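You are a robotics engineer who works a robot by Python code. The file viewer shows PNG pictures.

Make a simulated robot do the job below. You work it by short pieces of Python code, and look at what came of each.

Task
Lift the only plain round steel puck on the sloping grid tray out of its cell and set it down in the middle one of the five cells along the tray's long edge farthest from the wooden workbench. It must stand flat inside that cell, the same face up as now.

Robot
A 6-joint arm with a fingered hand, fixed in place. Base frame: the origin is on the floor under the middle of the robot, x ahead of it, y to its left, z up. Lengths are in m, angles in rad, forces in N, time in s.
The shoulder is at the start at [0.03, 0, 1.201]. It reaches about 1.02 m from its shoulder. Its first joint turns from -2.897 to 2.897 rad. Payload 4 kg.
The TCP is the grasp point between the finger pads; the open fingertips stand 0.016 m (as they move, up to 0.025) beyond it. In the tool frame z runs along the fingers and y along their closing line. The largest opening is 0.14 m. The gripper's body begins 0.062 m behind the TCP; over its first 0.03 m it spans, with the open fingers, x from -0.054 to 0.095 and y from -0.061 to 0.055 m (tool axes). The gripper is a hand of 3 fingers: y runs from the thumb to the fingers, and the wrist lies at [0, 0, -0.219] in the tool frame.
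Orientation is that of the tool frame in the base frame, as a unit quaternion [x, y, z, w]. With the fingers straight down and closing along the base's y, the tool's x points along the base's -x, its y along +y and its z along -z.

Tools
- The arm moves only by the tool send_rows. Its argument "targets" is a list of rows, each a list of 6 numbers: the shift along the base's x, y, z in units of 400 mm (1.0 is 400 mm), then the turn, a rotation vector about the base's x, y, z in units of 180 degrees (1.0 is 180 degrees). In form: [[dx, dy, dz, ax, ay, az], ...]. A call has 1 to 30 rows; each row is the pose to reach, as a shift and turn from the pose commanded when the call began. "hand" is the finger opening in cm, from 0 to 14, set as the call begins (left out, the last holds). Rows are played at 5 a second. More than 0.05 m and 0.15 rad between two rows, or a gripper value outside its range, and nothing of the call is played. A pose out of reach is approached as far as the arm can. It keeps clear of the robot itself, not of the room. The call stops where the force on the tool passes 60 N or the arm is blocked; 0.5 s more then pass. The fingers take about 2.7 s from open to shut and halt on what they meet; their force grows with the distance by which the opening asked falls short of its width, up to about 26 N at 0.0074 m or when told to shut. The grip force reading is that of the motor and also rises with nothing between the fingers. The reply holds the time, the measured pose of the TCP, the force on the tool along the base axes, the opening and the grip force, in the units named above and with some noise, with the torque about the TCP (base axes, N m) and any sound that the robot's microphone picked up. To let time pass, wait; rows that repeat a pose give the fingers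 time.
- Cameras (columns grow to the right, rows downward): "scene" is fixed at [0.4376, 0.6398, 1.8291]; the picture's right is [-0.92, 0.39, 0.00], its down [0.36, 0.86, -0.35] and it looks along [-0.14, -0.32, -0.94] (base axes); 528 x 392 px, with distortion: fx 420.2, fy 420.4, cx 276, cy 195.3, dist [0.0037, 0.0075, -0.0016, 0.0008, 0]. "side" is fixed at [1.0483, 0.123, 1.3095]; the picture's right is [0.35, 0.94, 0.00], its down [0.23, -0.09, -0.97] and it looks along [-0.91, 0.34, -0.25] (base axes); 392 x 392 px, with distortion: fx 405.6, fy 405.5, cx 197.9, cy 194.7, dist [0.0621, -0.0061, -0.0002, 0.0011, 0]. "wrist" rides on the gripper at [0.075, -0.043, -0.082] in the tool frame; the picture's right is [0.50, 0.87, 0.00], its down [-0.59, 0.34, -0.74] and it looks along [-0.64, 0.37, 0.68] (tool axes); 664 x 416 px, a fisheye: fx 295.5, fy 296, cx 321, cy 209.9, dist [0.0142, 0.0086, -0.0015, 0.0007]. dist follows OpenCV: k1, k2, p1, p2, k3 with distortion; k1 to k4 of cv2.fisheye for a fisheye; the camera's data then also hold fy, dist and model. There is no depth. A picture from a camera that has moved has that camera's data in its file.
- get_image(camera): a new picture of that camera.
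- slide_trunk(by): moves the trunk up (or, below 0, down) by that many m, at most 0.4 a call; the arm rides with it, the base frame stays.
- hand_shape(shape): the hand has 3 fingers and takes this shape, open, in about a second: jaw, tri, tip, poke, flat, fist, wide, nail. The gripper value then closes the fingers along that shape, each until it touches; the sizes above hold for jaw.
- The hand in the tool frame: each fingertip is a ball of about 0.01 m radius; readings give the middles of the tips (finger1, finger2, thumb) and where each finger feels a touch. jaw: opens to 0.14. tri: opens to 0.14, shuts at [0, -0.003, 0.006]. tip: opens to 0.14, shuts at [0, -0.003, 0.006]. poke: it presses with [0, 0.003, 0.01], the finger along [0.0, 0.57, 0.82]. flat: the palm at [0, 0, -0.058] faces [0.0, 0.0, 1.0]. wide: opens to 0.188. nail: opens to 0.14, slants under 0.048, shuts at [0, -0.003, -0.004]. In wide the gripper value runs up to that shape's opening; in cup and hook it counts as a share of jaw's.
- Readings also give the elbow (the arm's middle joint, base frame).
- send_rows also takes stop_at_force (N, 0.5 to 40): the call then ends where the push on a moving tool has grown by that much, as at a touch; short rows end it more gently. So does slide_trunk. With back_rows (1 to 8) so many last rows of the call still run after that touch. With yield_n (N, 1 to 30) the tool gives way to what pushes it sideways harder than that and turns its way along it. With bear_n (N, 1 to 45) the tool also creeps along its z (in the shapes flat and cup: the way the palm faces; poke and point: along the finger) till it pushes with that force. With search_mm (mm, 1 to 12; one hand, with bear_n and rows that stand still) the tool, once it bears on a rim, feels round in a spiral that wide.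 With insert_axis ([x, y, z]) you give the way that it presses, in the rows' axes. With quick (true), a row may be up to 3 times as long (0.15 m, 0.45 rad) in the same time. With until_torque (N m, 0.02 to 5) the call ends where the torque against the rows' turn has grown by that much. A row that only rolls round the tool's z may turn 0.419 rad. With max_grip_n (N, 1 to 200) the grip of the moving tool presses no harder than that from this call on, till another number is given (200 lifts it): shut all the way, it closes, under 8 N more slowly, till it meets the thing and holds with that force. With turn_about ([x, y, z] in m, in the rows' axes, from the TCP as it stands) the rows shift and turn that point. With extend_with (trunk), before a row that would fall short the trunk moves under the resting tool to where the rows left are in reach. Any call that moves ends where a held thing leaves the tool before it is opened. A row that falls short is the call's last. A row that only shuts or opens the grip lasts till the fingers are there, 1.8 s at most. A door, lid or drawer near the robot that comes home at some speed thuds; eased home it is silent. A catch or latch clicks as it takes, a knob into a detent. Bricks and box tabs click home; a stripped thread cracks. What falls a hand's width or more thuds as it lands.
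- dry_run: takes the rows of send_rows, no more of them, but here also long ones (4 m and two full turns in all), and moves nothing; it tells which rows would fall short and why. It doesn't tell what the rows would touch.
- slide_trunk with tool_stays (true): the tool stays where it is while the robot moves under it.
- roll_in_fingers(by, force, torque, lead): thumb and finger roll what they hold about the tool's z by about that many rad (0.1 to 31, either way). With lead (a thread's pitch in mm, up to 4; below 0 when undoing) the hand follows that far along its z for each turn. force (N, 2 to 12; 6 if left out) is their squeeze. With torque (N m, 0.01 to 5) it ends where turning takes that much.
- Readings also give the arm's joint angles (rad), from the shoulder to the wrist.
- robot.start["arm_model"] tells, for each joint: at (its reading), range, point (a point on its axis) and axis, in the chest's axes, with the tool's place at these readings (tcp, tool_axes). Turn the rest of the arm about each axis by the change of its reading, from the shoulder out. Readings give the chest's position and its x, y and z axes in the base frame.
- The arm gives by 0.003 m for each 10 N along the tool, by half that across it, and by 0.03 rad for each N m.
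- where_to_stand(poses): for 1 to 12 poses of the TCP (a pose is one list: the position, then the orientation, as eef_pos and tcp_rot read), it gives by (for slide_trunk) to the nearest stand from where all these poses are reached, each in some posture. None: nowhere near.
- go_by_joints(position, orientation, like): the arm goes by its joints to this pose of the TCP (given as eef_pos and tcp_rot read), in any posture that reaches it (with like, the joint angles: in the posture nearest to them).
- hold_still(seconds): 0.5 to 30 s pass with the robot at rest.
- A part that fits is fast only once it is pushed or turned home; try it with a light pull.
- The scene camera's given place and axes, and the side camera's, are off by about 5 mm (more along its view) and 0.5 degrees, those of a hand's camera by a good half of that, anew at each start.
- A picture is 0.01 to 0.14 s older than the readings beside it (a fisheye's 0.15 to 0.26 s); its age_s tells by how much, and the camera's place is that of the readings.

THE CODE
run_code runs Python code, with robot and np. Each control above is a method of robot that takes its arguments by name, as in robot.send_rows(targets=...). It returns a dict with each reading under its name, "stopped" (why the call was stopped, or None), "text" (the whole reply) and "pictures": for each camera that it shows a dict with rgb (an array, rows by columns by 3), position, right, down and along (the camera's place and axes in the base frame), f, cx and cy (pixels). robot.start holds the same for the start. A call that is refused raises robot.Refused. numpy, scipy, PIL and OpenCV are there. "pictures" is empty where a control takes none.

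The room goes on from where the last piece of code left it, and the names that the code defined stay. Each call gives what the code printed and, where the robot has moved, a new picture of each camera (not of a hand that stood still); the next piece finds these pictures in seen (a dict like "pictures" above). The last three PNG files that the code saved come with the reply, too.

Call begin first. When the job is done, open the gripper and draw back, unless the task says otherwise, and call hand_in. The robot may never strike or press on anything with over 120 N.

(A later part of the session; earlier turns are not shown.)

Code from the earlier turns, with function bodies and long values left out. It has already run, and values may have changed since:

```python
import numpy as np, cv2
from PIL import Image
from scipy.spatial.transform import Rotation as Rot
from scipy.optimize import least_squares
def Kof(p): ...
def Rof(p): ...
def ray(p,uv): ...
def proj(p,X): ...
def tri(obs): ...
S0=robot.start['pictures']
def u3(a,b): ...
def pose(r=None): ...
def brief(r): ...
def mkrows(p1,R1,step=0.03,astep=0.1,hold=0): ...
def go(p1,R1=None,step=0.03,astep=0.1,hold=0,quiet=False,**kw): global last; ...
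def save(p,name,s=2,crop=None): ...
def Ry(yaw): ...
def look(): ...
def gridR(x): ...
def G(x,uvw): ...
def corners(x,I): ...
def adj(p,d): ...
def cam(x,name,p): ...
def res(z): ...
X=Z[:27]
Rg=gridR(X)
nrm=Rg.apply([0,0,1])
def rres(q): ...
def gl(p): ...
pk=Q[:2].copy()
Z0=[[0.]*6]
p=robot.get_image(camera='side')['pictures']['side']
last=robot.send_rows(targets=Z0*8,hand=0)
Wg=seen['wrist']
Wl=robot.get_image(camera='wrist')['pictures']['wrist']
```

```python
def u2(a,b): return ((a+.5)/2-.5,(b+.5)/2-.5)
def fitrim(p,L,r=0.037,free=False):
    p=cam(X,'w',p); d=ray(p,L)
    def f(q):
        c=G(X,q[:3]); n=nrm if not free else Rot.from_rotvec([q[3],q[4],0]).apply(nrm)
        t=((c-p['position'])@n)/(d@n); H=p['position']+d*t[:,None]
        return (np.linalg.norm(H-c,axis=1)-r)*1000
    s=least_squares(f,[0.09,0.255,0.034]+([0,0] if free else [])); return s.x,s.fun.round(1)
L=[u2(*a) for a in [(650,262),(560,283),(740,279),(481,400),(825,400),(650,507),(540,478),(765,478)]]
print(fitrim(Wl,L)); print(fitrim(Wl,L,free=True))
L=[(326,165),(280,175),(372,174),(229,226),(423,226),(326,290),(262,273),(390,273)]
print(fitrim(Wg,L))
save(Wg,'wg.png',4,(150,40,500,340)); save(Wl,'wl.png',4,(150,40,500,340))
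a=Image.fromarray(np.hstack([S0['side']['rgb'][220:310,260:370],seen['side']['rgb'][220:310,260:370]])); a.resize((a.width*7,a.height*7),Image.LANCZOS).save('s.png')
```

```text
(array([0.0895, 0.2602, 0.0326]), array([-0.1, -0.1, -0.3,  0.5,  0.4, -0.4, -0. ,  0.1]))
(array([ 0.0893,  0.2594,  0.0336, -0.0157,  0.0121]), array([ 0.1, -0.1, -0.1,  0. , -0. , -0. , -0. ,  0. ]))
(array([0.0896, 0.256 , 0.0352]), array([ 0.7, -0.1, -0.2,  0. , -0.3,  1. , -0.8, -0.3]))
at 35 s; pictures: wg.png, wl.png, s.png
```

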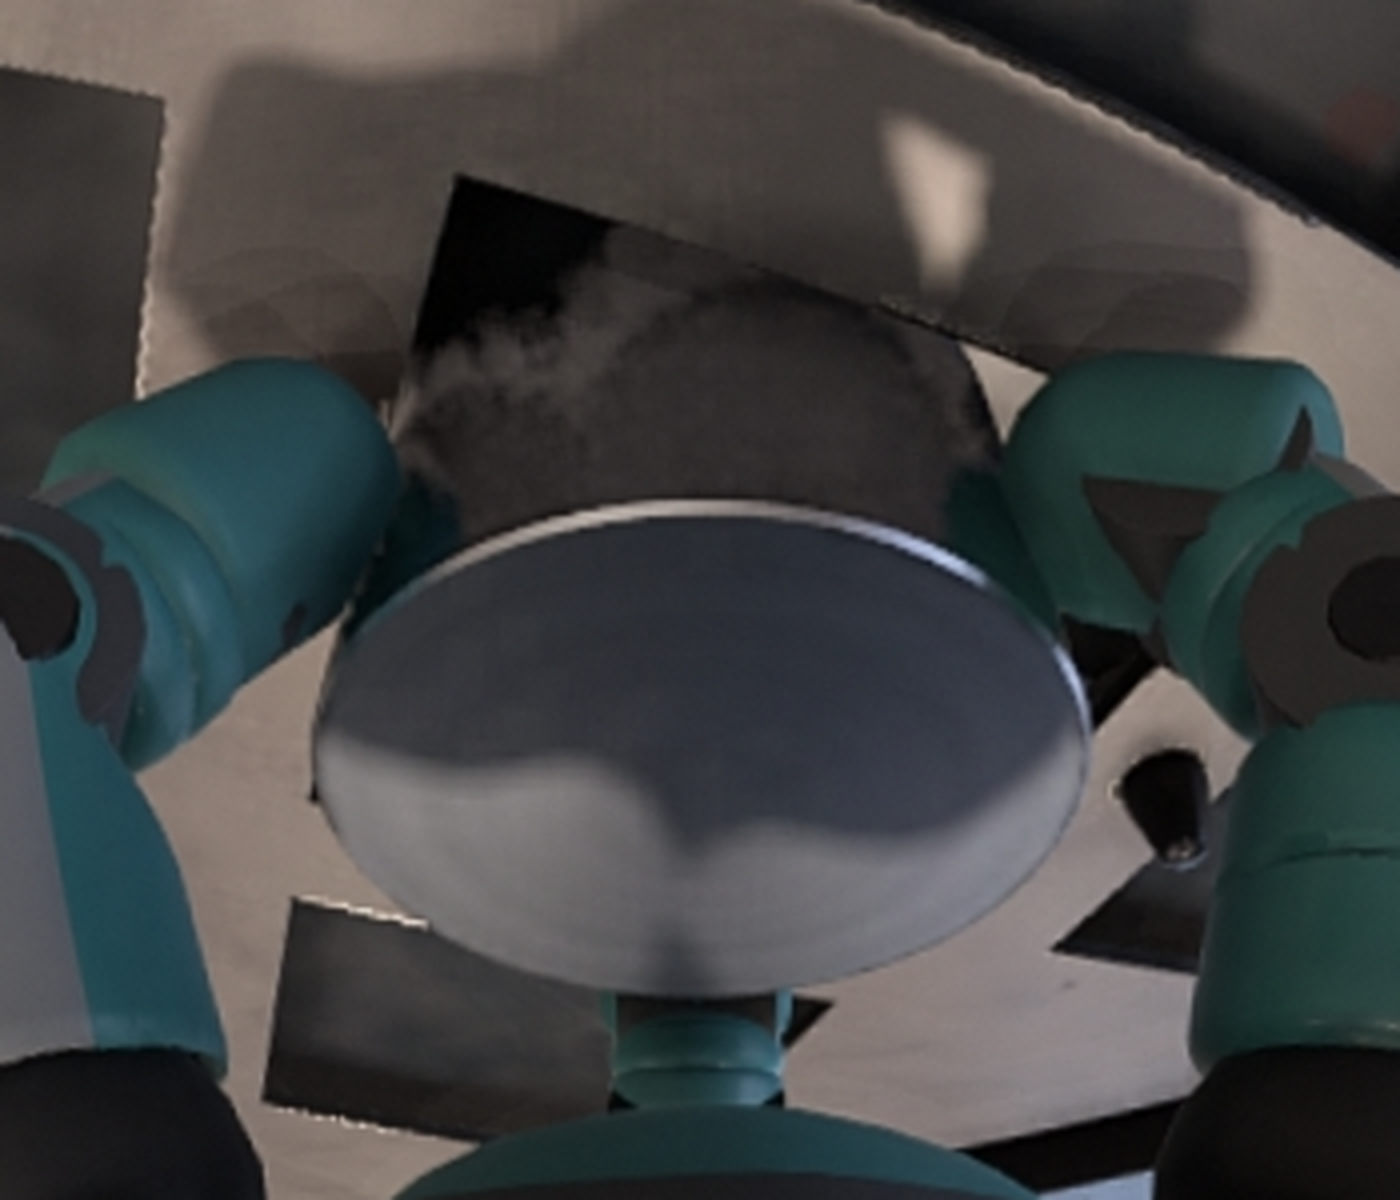

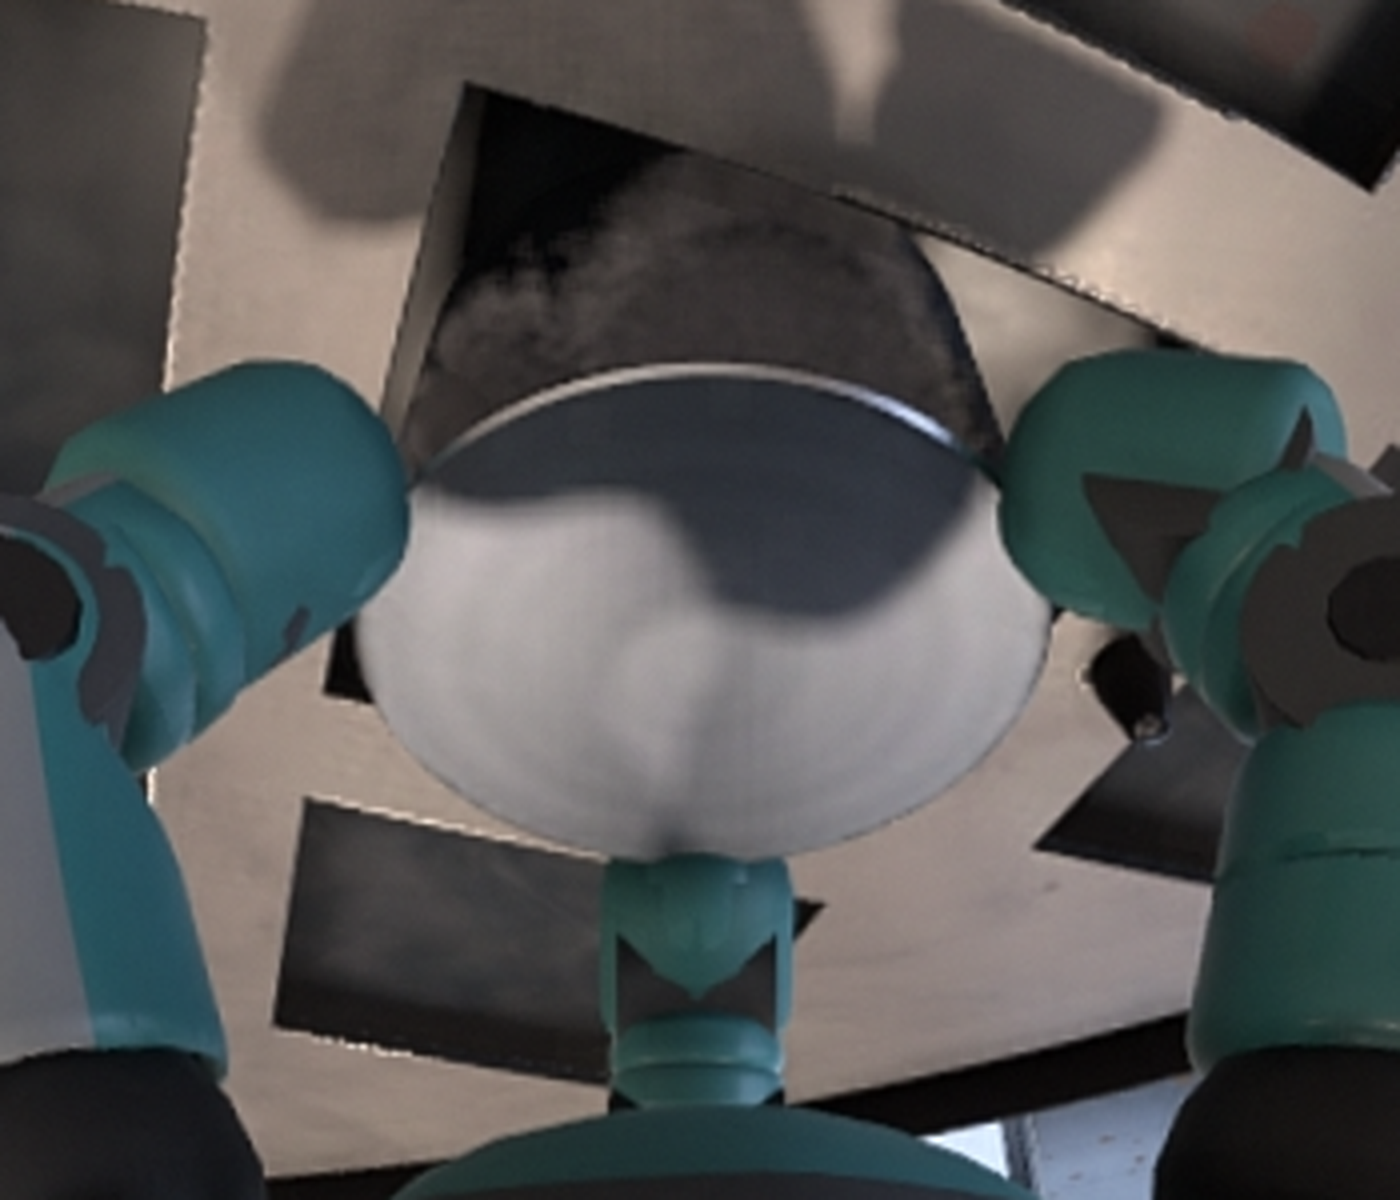

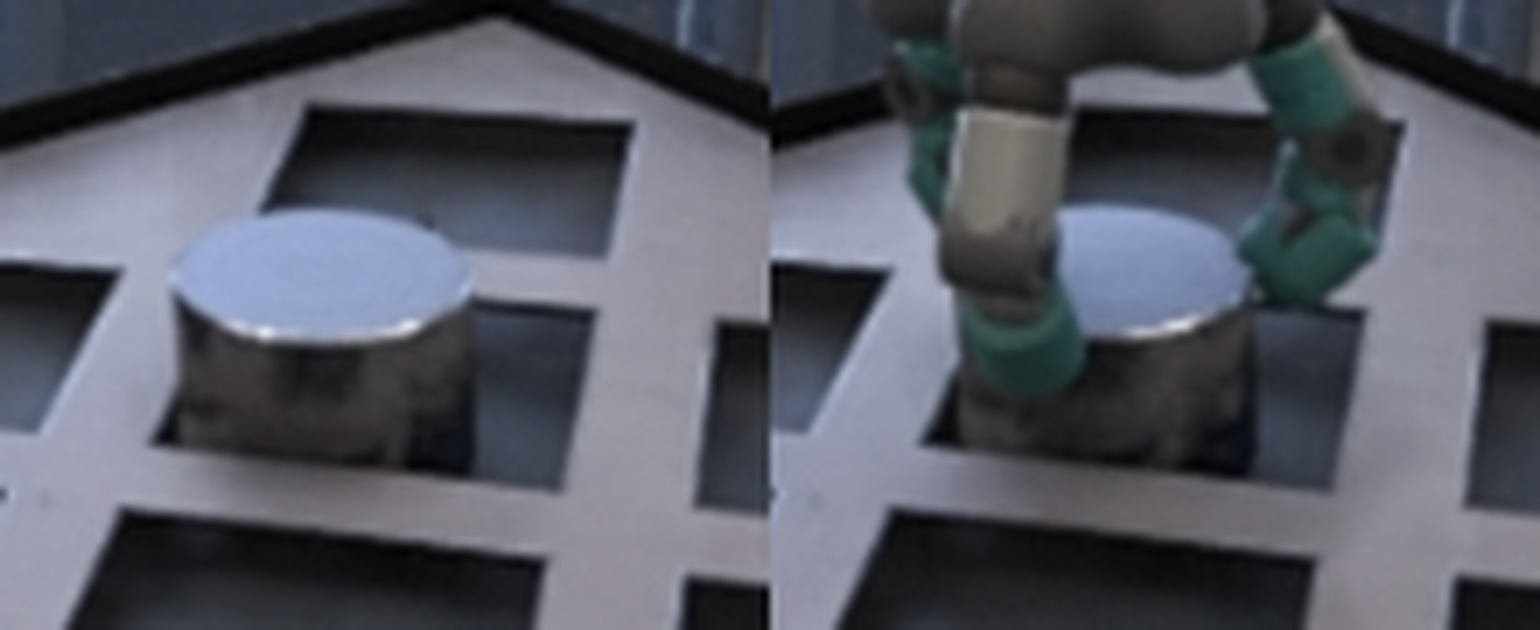

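```python
def rel(d,n=1,hold=2,rv=(0,0,0),**kw):
    global last
    D=Rg.apply(np.array(d,float)); rv=np.array(rv,float)
    rows=[[float(x) for x in np.r_[D*(i/n)/0.4,rv*(i/n)/np.pi]] for i in range(1,n+1)]; rows+=[rows[-1]]*hold
    last=robot.send_rows(targets=rows,**kw); return last
def log(tag=''):
    f=last.get('mean force',last['force'])
    print(tag,last['time'],last['stopped'],gl(last['eef_pos']),'F',Rg.inv().apply(f).round(2),'M',last['moment'],last['opening'],last['gripper_force'],np.round(np.array(last.get('touch',[])) ,4).tolist() if all(t is not None for t in last.get('touch',[])) else last.get('touch'))
for i in range(7):
    rel([0,0,-0.002],hold=3); log(i)
    if last['stopped'] or Rg.inv().apply(last['force'])[2]>25: break
print(last['text'])
```

```text
0 36.0 None [0.0909 0.2592 0.0398] F [ 2.89 -0.49 -1.73] M [-0.06, -0.07, -0.02] 0.0687 26.2 [[0.0321, 0.019, 0.0059], [-0.0325, 0.0186, 0.0058], [-0.0003, -0.0362, 0.0059]]
1 37.1 None [0.0901 0.2582 0.0395] F [2.93 2.14 2.44] M [-0.07, -0.06, -0.08] 0.0687 25.9 [[0.0321, 0.0189, 0.0052], [-0.0326, 0.019, 0.0058], [0.0002, -0.0362, 0.005]]
2 38.0 None [0.0902 0.2583 0.0393] F [2.07 1.7  6.14] M [0.0, -0.04, -0.01] 0.0687 25.9 [[0.0323, 0.019, 0.005], [-0.0334, 0.0184, 0.0059], [0.0006, -0.0362, 0.0053]]
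3 38.9 None [0.0901 0.2581 0.039 ] F [ 3.03  2.19 11.03] M [0.01, -0.1, -0.05] 0.0688 25.6 [[0.0326, 0.0185, 0.0053], [-0.0346, 0.0188, 0.0061], [-0.0006, -0.0361, 0.0048]]
4 40.2 None [0.0891 0.2581 0.0375] F [ 3.11  1.15 15.75] M [0.0, -0.1, 0.0] 0.069 25.8 [[0.0327, 0.0187, 0.005], [-0.034, 0.0189, 0.006], [0.0003, -0.0359, 0.0036]]
5 41.1 None [0.0891 0.258  0.0374] F [ 3.65  1.84 18.29] M [-0.03, -0.09, -0.06] 0.069 25.6 [[0.0321, 0.0188, 0.0042], [-0.0339, 0.0197, 0.0048], [0.0001, -0.037, 0.0044]]
6 42.0 None [0.0905 0.2579 0.0381] F [ 4.6   3.58 23.9 ] M [-0.03, -0.11, -0.01] 0.0695 25.6 [[0.0312, 0.0186, 0.0048], [-0.0331, 0.0187, 0.005], [-0.0004, -0.0357, 0.0036]]
time: 42.0
eef_pos: [0.4682, 0.5514, 1.0206]
tcp_rot: [-0.299, 0.952, 0.058, 0.019]
force: [4.7, -0.1, 24.0]
mean force: [4.61, 0.66, 24.15]
moment: [-0.03, -0.11, -0.01]
opening: 0.0695
gripper_force: 25.6
shape: jaw
fingertips: [[0.0378, 0.0222, 0.0048], [-0.0397, 0.0233, 0.0057], [0.0002, -0.0437, 0.0041]]
touch: [[0.0312, 0.0186, 0.0048], [-0.0331, 0.0187, 0.005], [-0.0004, -0.0357, 0.0036]]
joint angles: [-0.876, 0.953, 0.0, 2.117, 0.077, 1.477, -1.307]
elbow: [0.2212, 0.2291, 1.4118]
joints allow a turn about the tool's z of: [4.189, -1.571]
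trunk travel left (down, up): [-0.2, 0.39]
chest position: [-0.0009, -0.0015, 1.2005]
chest axes: [[1.0, 0.0, 0.0006], [0.0, 1.0, 0.0011], [-0.0006, -0.0011, 1.0]]
at 42 s; pictures: scene, wrist, side
```

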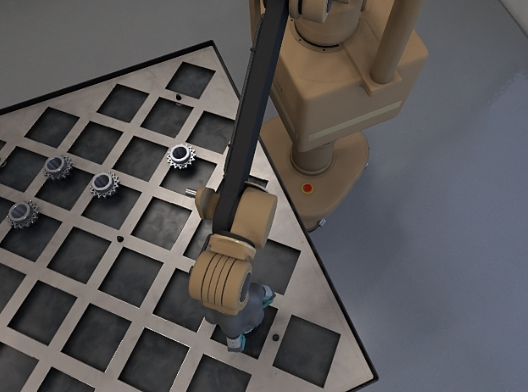

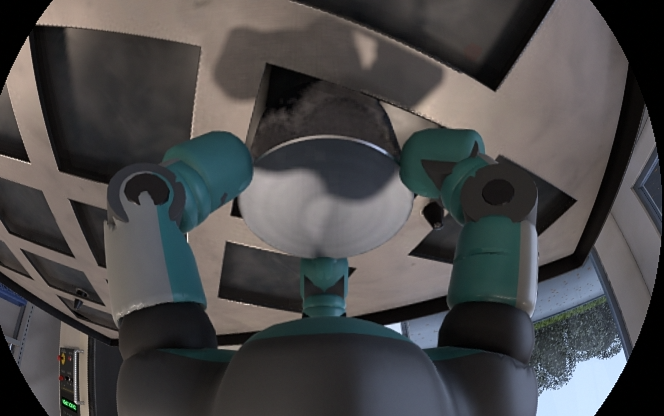

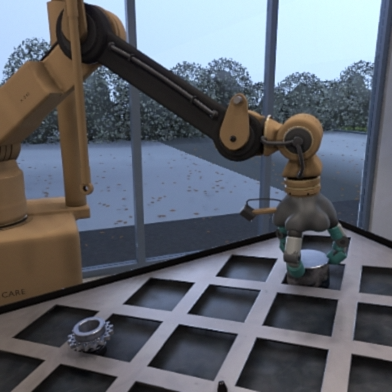

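```python
rel([0,0,0.009],n=3,hold=3); log('unload')
last=robot.send_rows(targets=Z0*6,hand=10); log('open')
last=robot.hold_still(seconds=1); log('still')
Wo=robot.get_image(camera='wrist')['pictures']['wrist']; save(Wo,'w.png',3)
```

```text
unload 43.3 None [0.0895 0.2586 0.0389] F [0.21 0.91 3.42] M [-0.05, -0.12, -0.03] 0.0694 25.7 [[0.0316, 0.0202, 0.0049], [-0.0334, 0.0188, 0.0049], [-0.0002, -0.0349, 0.0053]]
open 47.9 None [0.0908 0.2596 0.0405] F [ 0.27 -0.05 -1.13] M [0.0, -0.02, 0.02] 0.1 0.1 []
still 48.9 None [0.0908 0.2596 0.0405] F [ 0.08  0.33 -0.05] M [0.02, 0.0, 0.01] 0.1 0.1 []
at 49 s; pictures: scene, wrist, side, w.png
```

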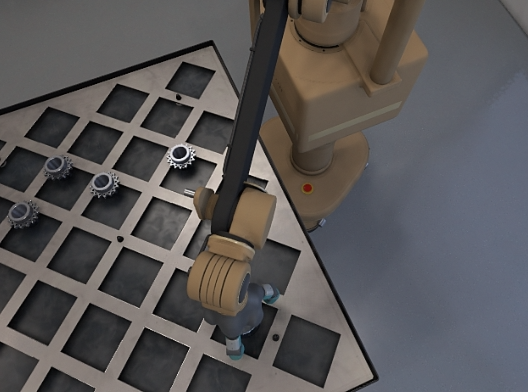

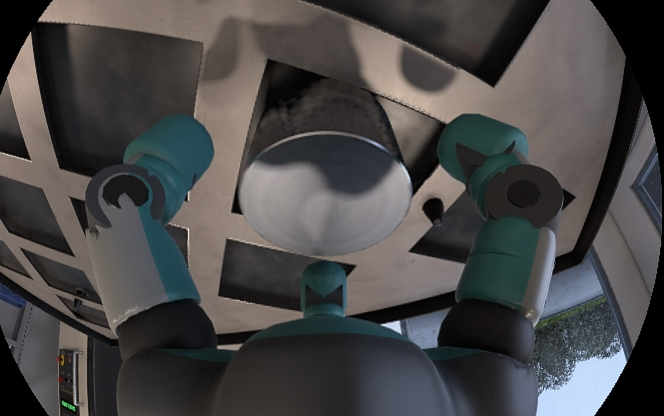

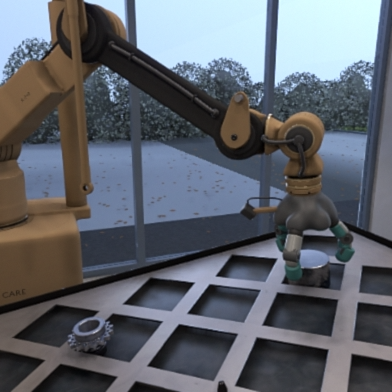

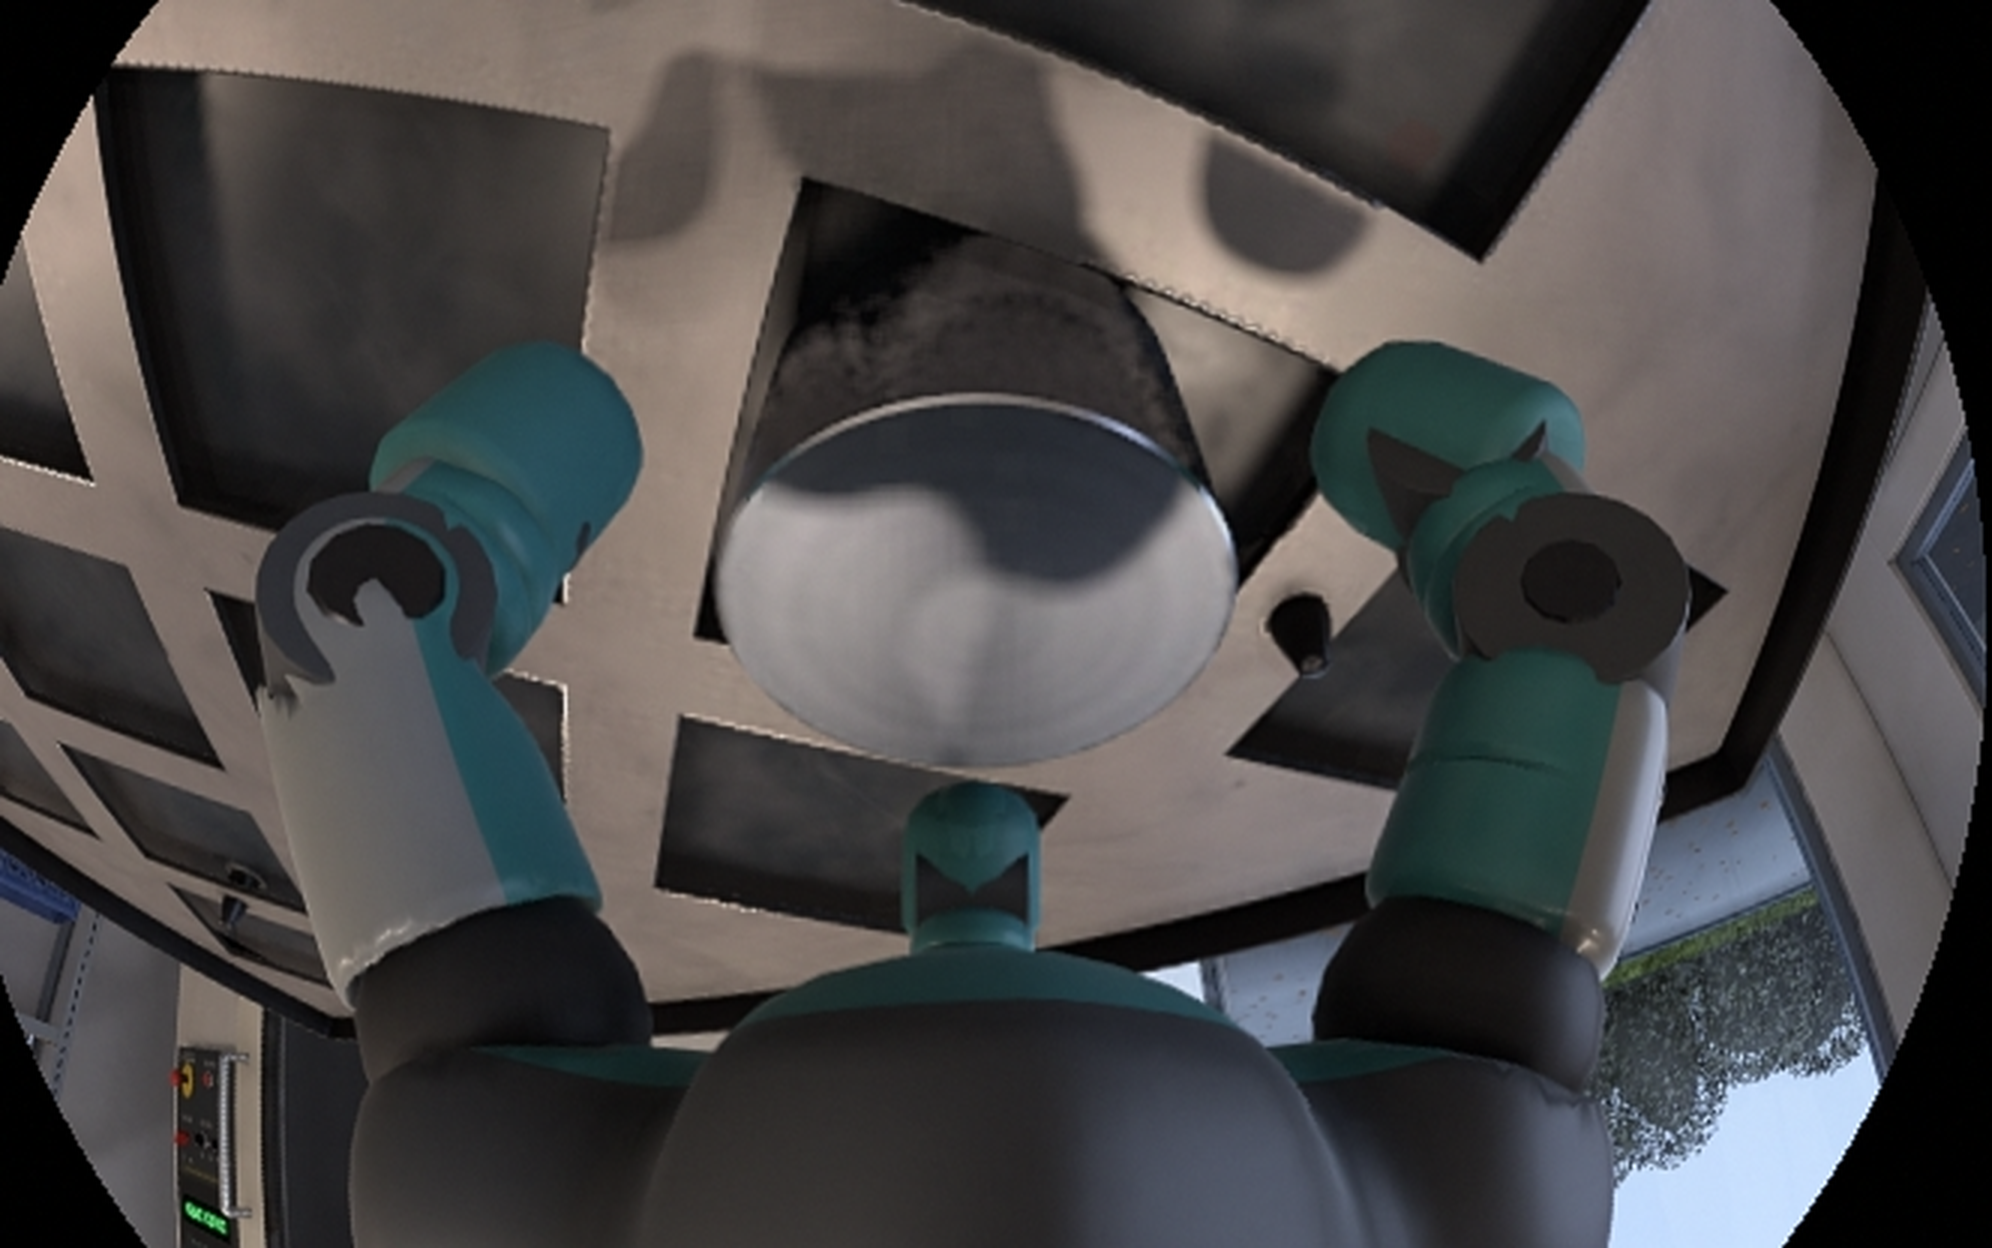

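```python
L=[u3(*a) for a in [(975,393),(840,424),(1110,419),(719,595),(1238,595),(977,767),(800,717),(1150,722)]]
q,e=fitrim(Wo,L); print(q,e)
pw=cam(X,'w',Wo)
for dpt in [0,.008,.01,.012,.015,.02]: print(dpt,(proj(pw,G(X,[0,2*X[7]+X[8],-dpt]))+.5)*3-.5,(proj(pw,G(X,[2*X[6]+X[8],2*X[7],-dpt]))+.5)*3-.5)
g=np.clip((Wo['rgb']/255.)**0.5*255,0,255).astype('uint8'); Image.fromarray(g).resize((664*3,416*3),Image.LANCZOS).save('g.png')
go(G(X,[0.090,0.2595,0.0195]),Ry(35),step=0.005,hold=3,stop_at_force=5,quiet=True); log('down')
```

```text
[0.0903 0.259  0.0355] [ 0.2  0.1 -0.1 -0.  -0.3  0.  -0.2  0.3]
0 [1479.3365  258.7358] [179.8751 501.9761]
0.008 [1457.7569  238.2463] [198.1036 479.3996]
0.01 [1452.5949  233.4252] [202.5949 473.9327]
0.012 [1447.5226  228.7175] [207.0592 468.5352]
0.015 [1440.0784  221.8608] [213.7043 460.5675]
0.02 [1428.0951  210.9528] [224.6405 447.6245]
down 50.5 stopped in row 5: the force on the tool changed by as much as was asked; the commanded pose now lies on the row's line, as far along as the tool got [0.0888 0.2573 0.0171] F [-0.5  -0.26 -0.47] M [0.01, -0.06, -0.01] 0.1 0.0 []
at 50 s; pictures: scene, wrist, side, g.png
```

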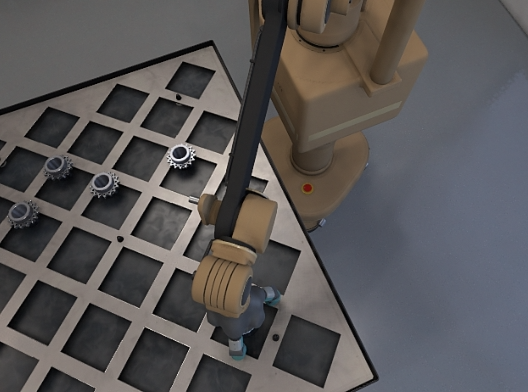

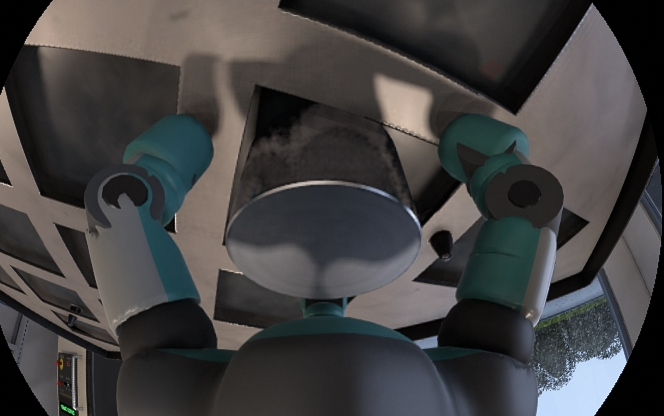

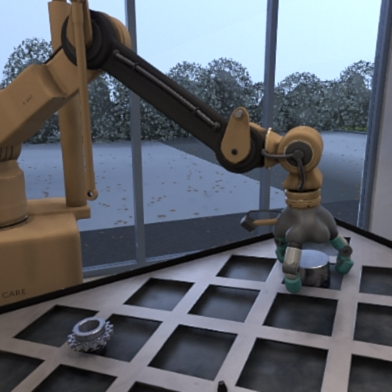

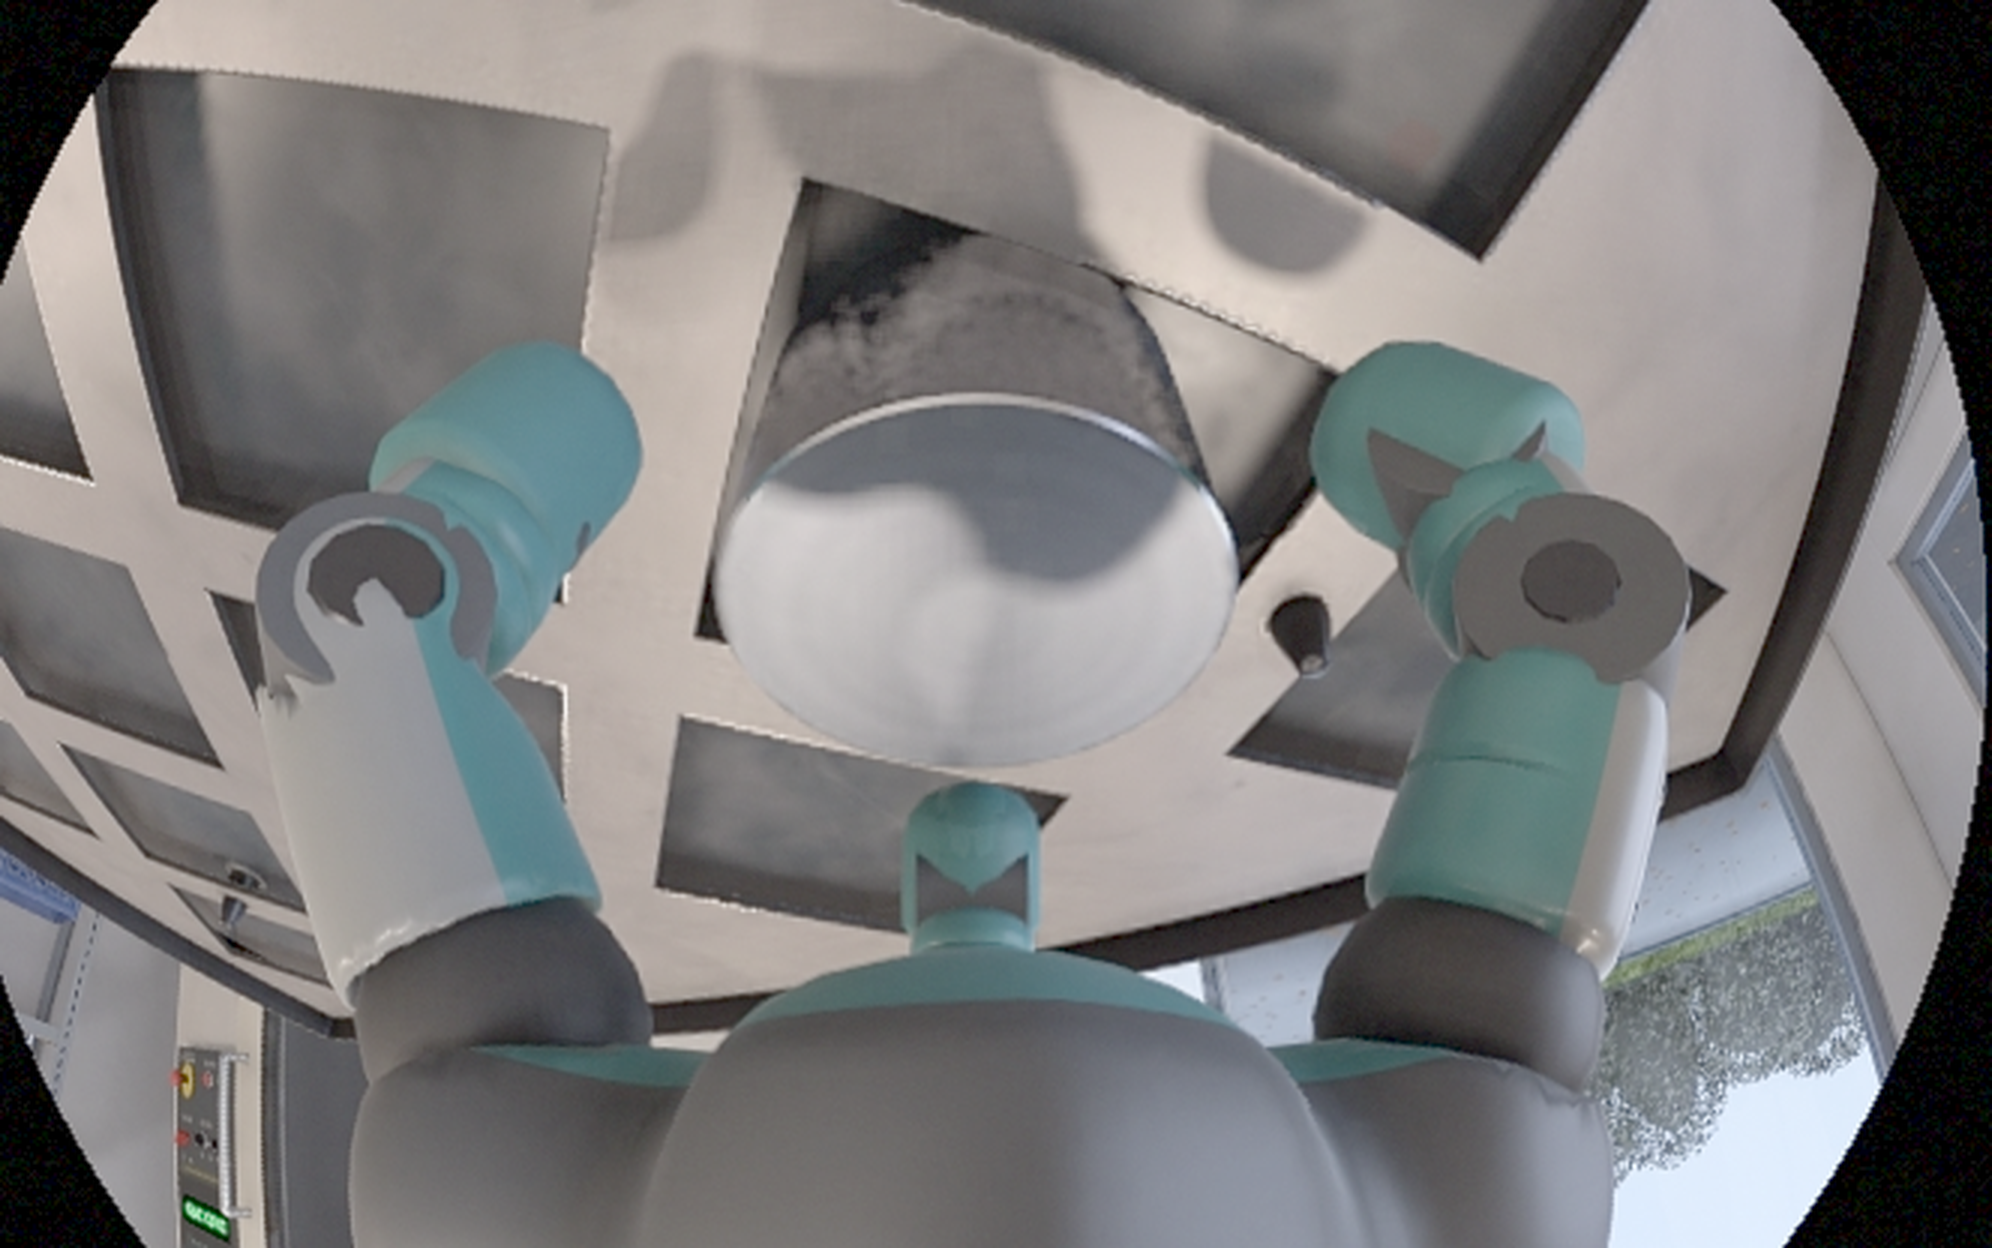

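```python
rel([0.001,0.0015,0.0015],hold=3); log('up')
last=robot.send_rows(targets=Z0*8,hand=0); log('closed')
last=robot.hold_still(seconds=1); log('still')
def rimtop(p):
    # row of the puck's far rim in the wrist picture at the middle column
    g=p['rgb'][:,320:332].astype(float).mean((1,2)); 
    k=120+np.argmax(g[120:200]-g[116:196]); return k
Wg=robot.get_image(camera='wrist')['pictures']['wrist']; print(rimtop(Wg))
for i in range(9):
    rel([0,0,0.001],hold=3); log(i)
    p=robot.get_image(camera='wrist')['pictures']['wrist']; print('   rim row',rimtop(p))
    if gl(last['eef_pos'])[2]>0.028: break
```

```text
up 51.3 None [0.0901 0.259  0.0161] F [ 0.36 -0.06  0.24] M [0.01, 0.0, 0.01] 0.1 0.1 []
closed 54.5 None [0.0904 0.2598 0.0164] F [ 0.28 -0.81  0.16] M [0.0, -0.05, 0.01] 0.0687 26.1 [[0.0309, 0.0193, 0.0052], [-0.0326, 0.0189, 0.0053], [0.0003, -0.0371, 0.0053]]
still 55.5 None [0.0903 0.2598 0.0164] F [ 0.27 -1.76  0.37] M [-0.02, 0.0, 0.0] 0.0687 26.5 [[0.0316, 0.0186, 0.0046], [-0.0333, 0.0193, 0.0056], [-0.0006, -0.0372, 0.0047]]
178
0 56.8 None [0.0904 0.2599 0.0165] F [-1.35 -3.3  -3.62] M [0.01, 0.0, 0.03] 0.0686 26.1 [[0.031, 0.0185, 0.0049], [-0.0334, 0.0194, 0.006], [0.0002, -0.0364, 0.0056]]
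   rim row 177
1 58.1 None [0.0904 0.2599 0.0166] F [-1.27 -1.97 -6.43] M [0.0, 0.01, 0.01] 0.0686 25.8 [[0.0312, 0.0182, 0.0049], [-0.0326, 0.019, 0.0055], [0.0008, -0.0371, 0.0053]]
   rim row 177
2 59.4 None [0.0905 0.26   0.0167] F [-1.14 -2.5  -9.12] M [0.06, 0.01, 0.0] 0.0687 26.1 [[0.0312, 0.0195, 0.0052], [-0.0332, 0.0192, 0.0051], [0.0001, -0.037, 0.0048]]
   rim row 177
3 60.7 None [0.0912 0.2589 0.0162] F [ -0.39  -2.11 -11.81] M [0.03, -0.01, -0.01] 0.0684 25.4 [[0.0315, 0.019, 0.0053], [-0.0333, 0.0197, 0.0059], [0.0, -0.0373, 0.0051]]
   rim row 177
4 62.0 None [0.0915 0.2587 0.0166] F [ -0.1   -1.71 -13.78] M [-0.06, 0.01, 0.01] 0.0684 25.7 [[0.0311, 0.0188, 0.005], [-0.0333, 0.0193, 0.0044], [-0.0003, -0.0365, 0.005]]
   rim row 177
5 63.3 None [0.0915 0.2587 0.0166] F [  0.13  -1.82 -13.91] M [-0.02, -0.01, -0.01] 0.0684 26.0 [[0.0307, 0.0191, 0.005], [-0.0329, 0.0192, 0.0054], [-0.0003, -0.0371, 0.004]]
   rim row 177
6 64.6 None [0.0912 0.2596 0.0183] F [ -0.43  -1.63 -13.78] M [-0.02, 0.04, -0.04] 0.068 26.6 [[0.0308, 0.0194, 0.0049], [-0.0332, 0.019, 0.0053], [0.0004, -0.0366, 0.005]]
   rim row 175
7 65.9 None [0.0921 0.2592 0.0198] F [  0.48  -2.37 -16.57] M [-0.06, 0.0, -0.02] 0.068 25.7 [[0.0305, 0.019, 0.0052], [-0.033, 0.0186, 0.0052], [0.0001, -0.0372, 0.0049]]
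   rim row 175
8 67.2 None [0.0913 0.2607 0.0212] F [  0.    -1.82 -16.94] M [-0.02, 0.01, -0.02] 0.068 25.5 [[0.0307, 0.0186, 0.005], [-0.0331, 0.0184, 0.0048], [-0.0006, -0.0374, 0.0046]]
   rim row 175
at 67 s; pictures: scene, wrist, side
```

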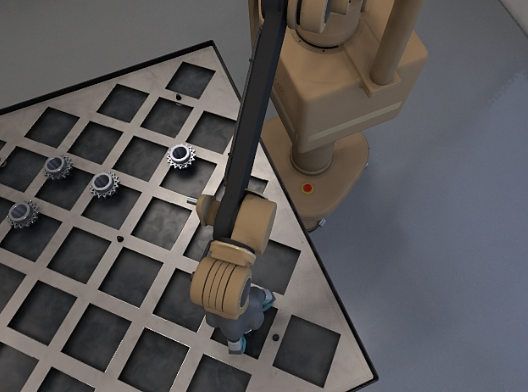

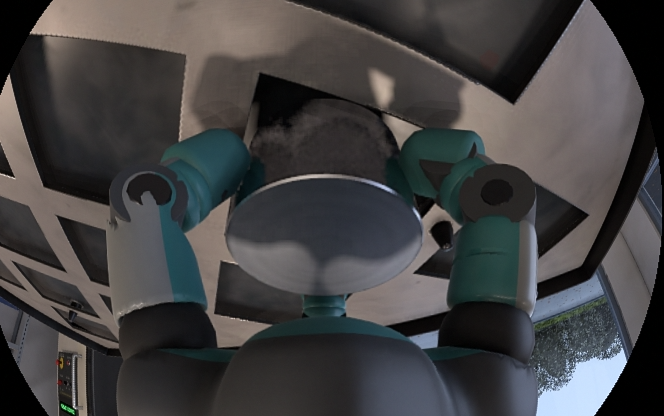

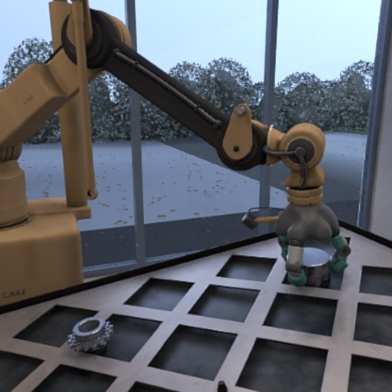

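```python
def rimsub(p):
    g=p['rgb'][:,316:334].astype(float).mean((1,2))
    k=rimtop(p); w=g[k-3:k+4]; w=np.clip(w-max(w[0],w[-1]),0,None)
    a=(w*np.arange(k-3,k+4)).sum()/max(w.sum(),1e-6)
    return round(float(a),2)
def pic(): return robot.get_image(camera='wrist')['pictures']['wrist']
print(rimsub(Wg),rimsub(pic()))
for i in range(3):
    last=robot.hold_still(seconds=3); log(i); print('   rim',rimsub(pic()))
print(last['text'])
save(pic(),'w.png',4,(150,40,500,340))
```

```text
177.36 175.54
0 70.2 None [0.0913 0.2607 0.0212] F [  0.04  -2.2  -16.75] M [-0.02, 0.01, -0.03] 0.068 26.3 [[0.0313, 0.019, 0.0047], [-0.0327, 0.0194, 0.0046], [-0.0006, -0.036, 0.0051]]
   rim 175.49
1 73.2 None [0.0913 0.2607 0.0212] F [ -0.08  -1.87 -16.7 ] M [-0.06, 0.01, 0.02] 0.068 26.2 [[0.031, 0.0193, 0.0043], [-0.0333, 0.0192, 0.0053], [0.0, -0.0378, 0.0057]]
   rim 175.42
2 76.2 None [0.0913 0.2607 0.0212] F [  0.02  -2.14 -16.74] M [-0.03, 0.0, -0.04] 0.0681 26.0 [[0.0306, 0.0199, 0.0058], [-0.0334, 0.0194, 0.0049], [-0.0004, -0.0372, 0.0054]]
   rim 175.34
time: 76.2
eef_pos: [0.469, 0.5562, 1.0042]
tcp_rot: [-0.3, 0.952, 0.059, 0.015]
force: [-0.4, -0.9, -16.6]
mean force: [0.01, -0.1, -16.88]
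moment: [-0.03, 0.0, -0.04]
opening: 0.0681
gripper_force: 26.0
shape: jaw
fingertips: [[0.0374, 0.0225, 0.0049], [-0.0387, 0.023, 0.0055], [-0.0005, -0.0439, 0.0043]]
touch: [[0.0306, 0.0199, 0.0058], [-0.0334, 0.0194, 0.0049], [-0.0004, -0.0372, 0.0054]]
joint angles: [-0.878, 0.981, 0.0, 2.138, 0.08, 1.48, -1.307]
elbow: [0.2226, 0.2318, 1.401]
trunk travel left (down, up): [-0.2, 0.39]
chest position: [0.0006, 0.001, 1.1994]
chest axes: [[1.0, 0.0, -0.0012], [0.0, 1.0, -0.0014], [0.0012, 0.0014, 1.0]]
at 76 s; pictures: scene, wrist, side, w.png
```

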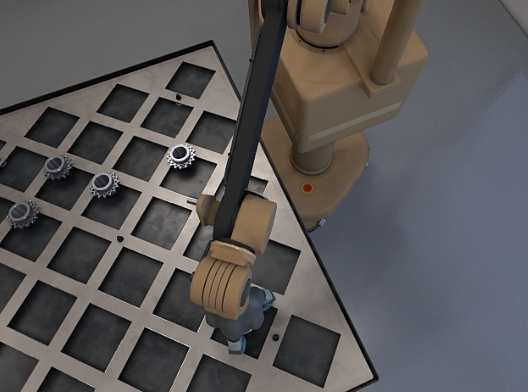

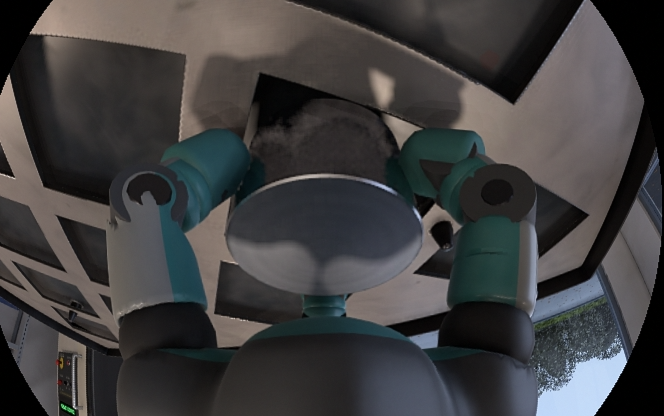

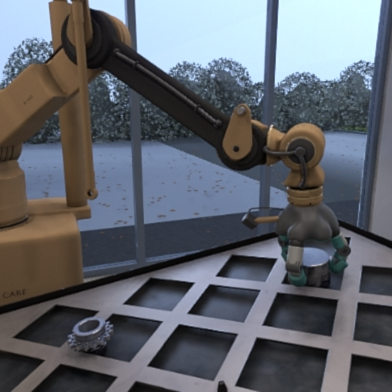

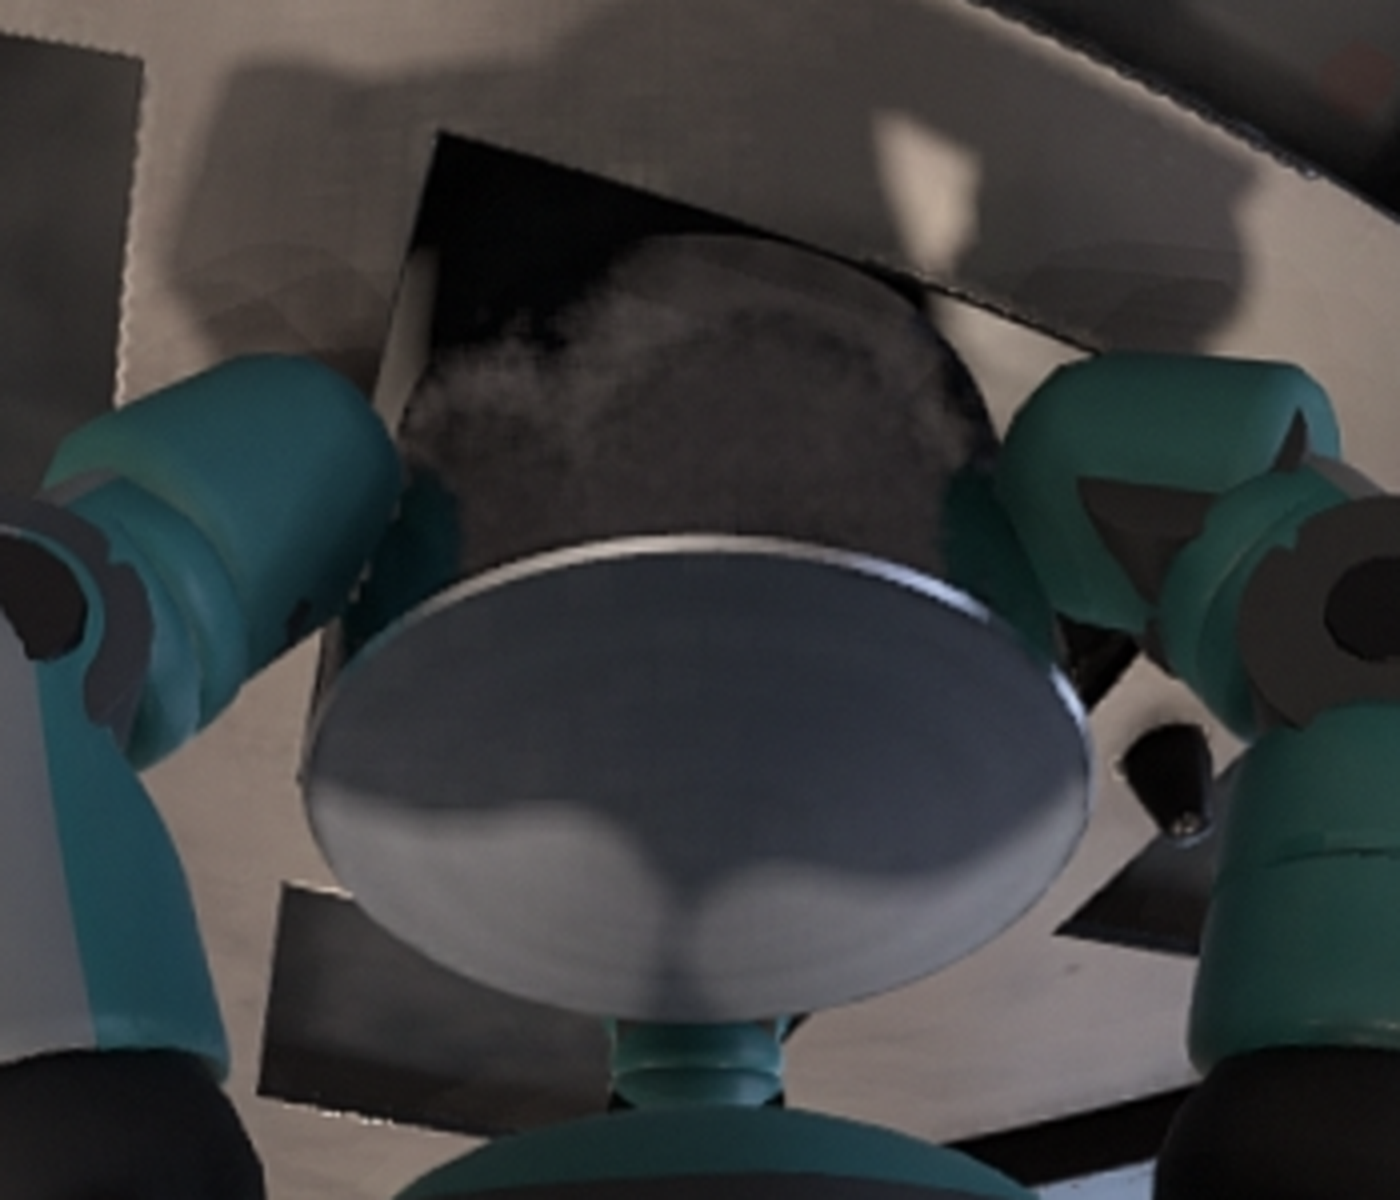

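```python
r0=rimsub(pic())
for i in range(9):
    rel([0,0.0005,0.002],n=4,hold=2); log(i); r=rimsub(pic()); print('   rim',r)
    if r<r0-3 or last['stopped']: break
save(pic(),'w.png',4,(150,40,500,340))
p=robot.get_image(camera='side')['pictures']['side']; save(p,'s.png',7,(240,180,380,310))
```

```text
0 77.9 None [0.0899 0.2594 0.0216] F [ -0.15  -2.22 -16.46] M [-0.05, 0.03, -0.05] 0.0681 25.8 [[0.0311, 0.0189, 0.0047], [-0.0319, 0.0191, 0.0051], [0.0004, -0.0378, 0.005]]
   rim 175.3
1 79.6 None [0.091  0.2619 0.0234] F [  0.07  -2.33 -16.88] M [0.01, 0.0, 0.02] 0.068 25.8 [[0.0307, 0.0189, 0.0049], [-0.0334, 0.0183, 0.0052], [-0.0004, -0.037, 0.0053]]
   rim 175.02
2 81.3 None [0.0913 0.262  0.0272] F [  0.11  -1.98 -16.99] M [-0.03, -0.04, -0.02] 0.068 26.4 [[0.0305, 0.0198, 0.0058], [-0.0325, 0.0191, 0.0045], [0.0002, -0.037, 0.0046]]
   rim 174.98
3 83.0 None [0.091  0.2625 0.0287] F [ -0.12  -1.87 -16.78] M [-0.01, 0.02, -0.02] 0.068 26.1 [[0.0311, 0.019, 0.0052], [-0.0328, 0.0191, 0.0052], [0.0001, -0.0375, 0.0047]]
   rim 174.97
4 84.7 None [0.0926 0.2629 0.0302] F [  0.36  -2.32 -17.19] M [0.0, 0.01, 0.01] 0.0681 26.3 [[0.0316, 0.0189, 0.0047], [-0.0338, 0.0191, 0.0047], [0.0004, -0.0371, 0.0049]]
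   rim 174.95
5 86.4 None [0.0901 0.2646 0.0323] F [ -0.13  -2.05 -17.08] M [0.0, 0.02, 0.0] 0.0683 25.5 [[0.0306, 0.0192, 0.0056], [-0.0329, 0.0191, 0.0048], [0.0002, -0.0371, 0.0056]]
   rim 174.97
6 88.1 None [0.0913 0.2645 0.0335] F [  0.    -2.05 -16.74] M [-0.05, -0.01, 0.02] 0.0683 25.6 [[0.0315, 0.0189, 0.0057], [-0.0327, 0.0191, 0.005], [0.0, -0.0363, 0.005]]
   rim 174.98
7 89.8 None [0.0902 0.2638 0.0374] F [ -0.09  -2.08 -16.87] M [-0.04, 0.0, 0.01] 0.0683 26.6 [[0.0305, 0.019, 0.0048], [-0.0326, 0.0189, 0.0048], [0.0006, -0.0373, 0.0052]]
   rim 174.98
8 91.5 None [0.0907 0.2652 0.0375] F [  0.25  -1.93 -17.14] M [-0.04, 0.0, -0.03] 0.0683 26.2 [[0.0308, 0.0186, 0.0053], [-0.0329, 0.0187, 0.0047], [-0.0006, -0.0375, 0.0047]]
   rim 174.94
at 92 s; pictures: scene, wrist, side, w.png, s.png
```

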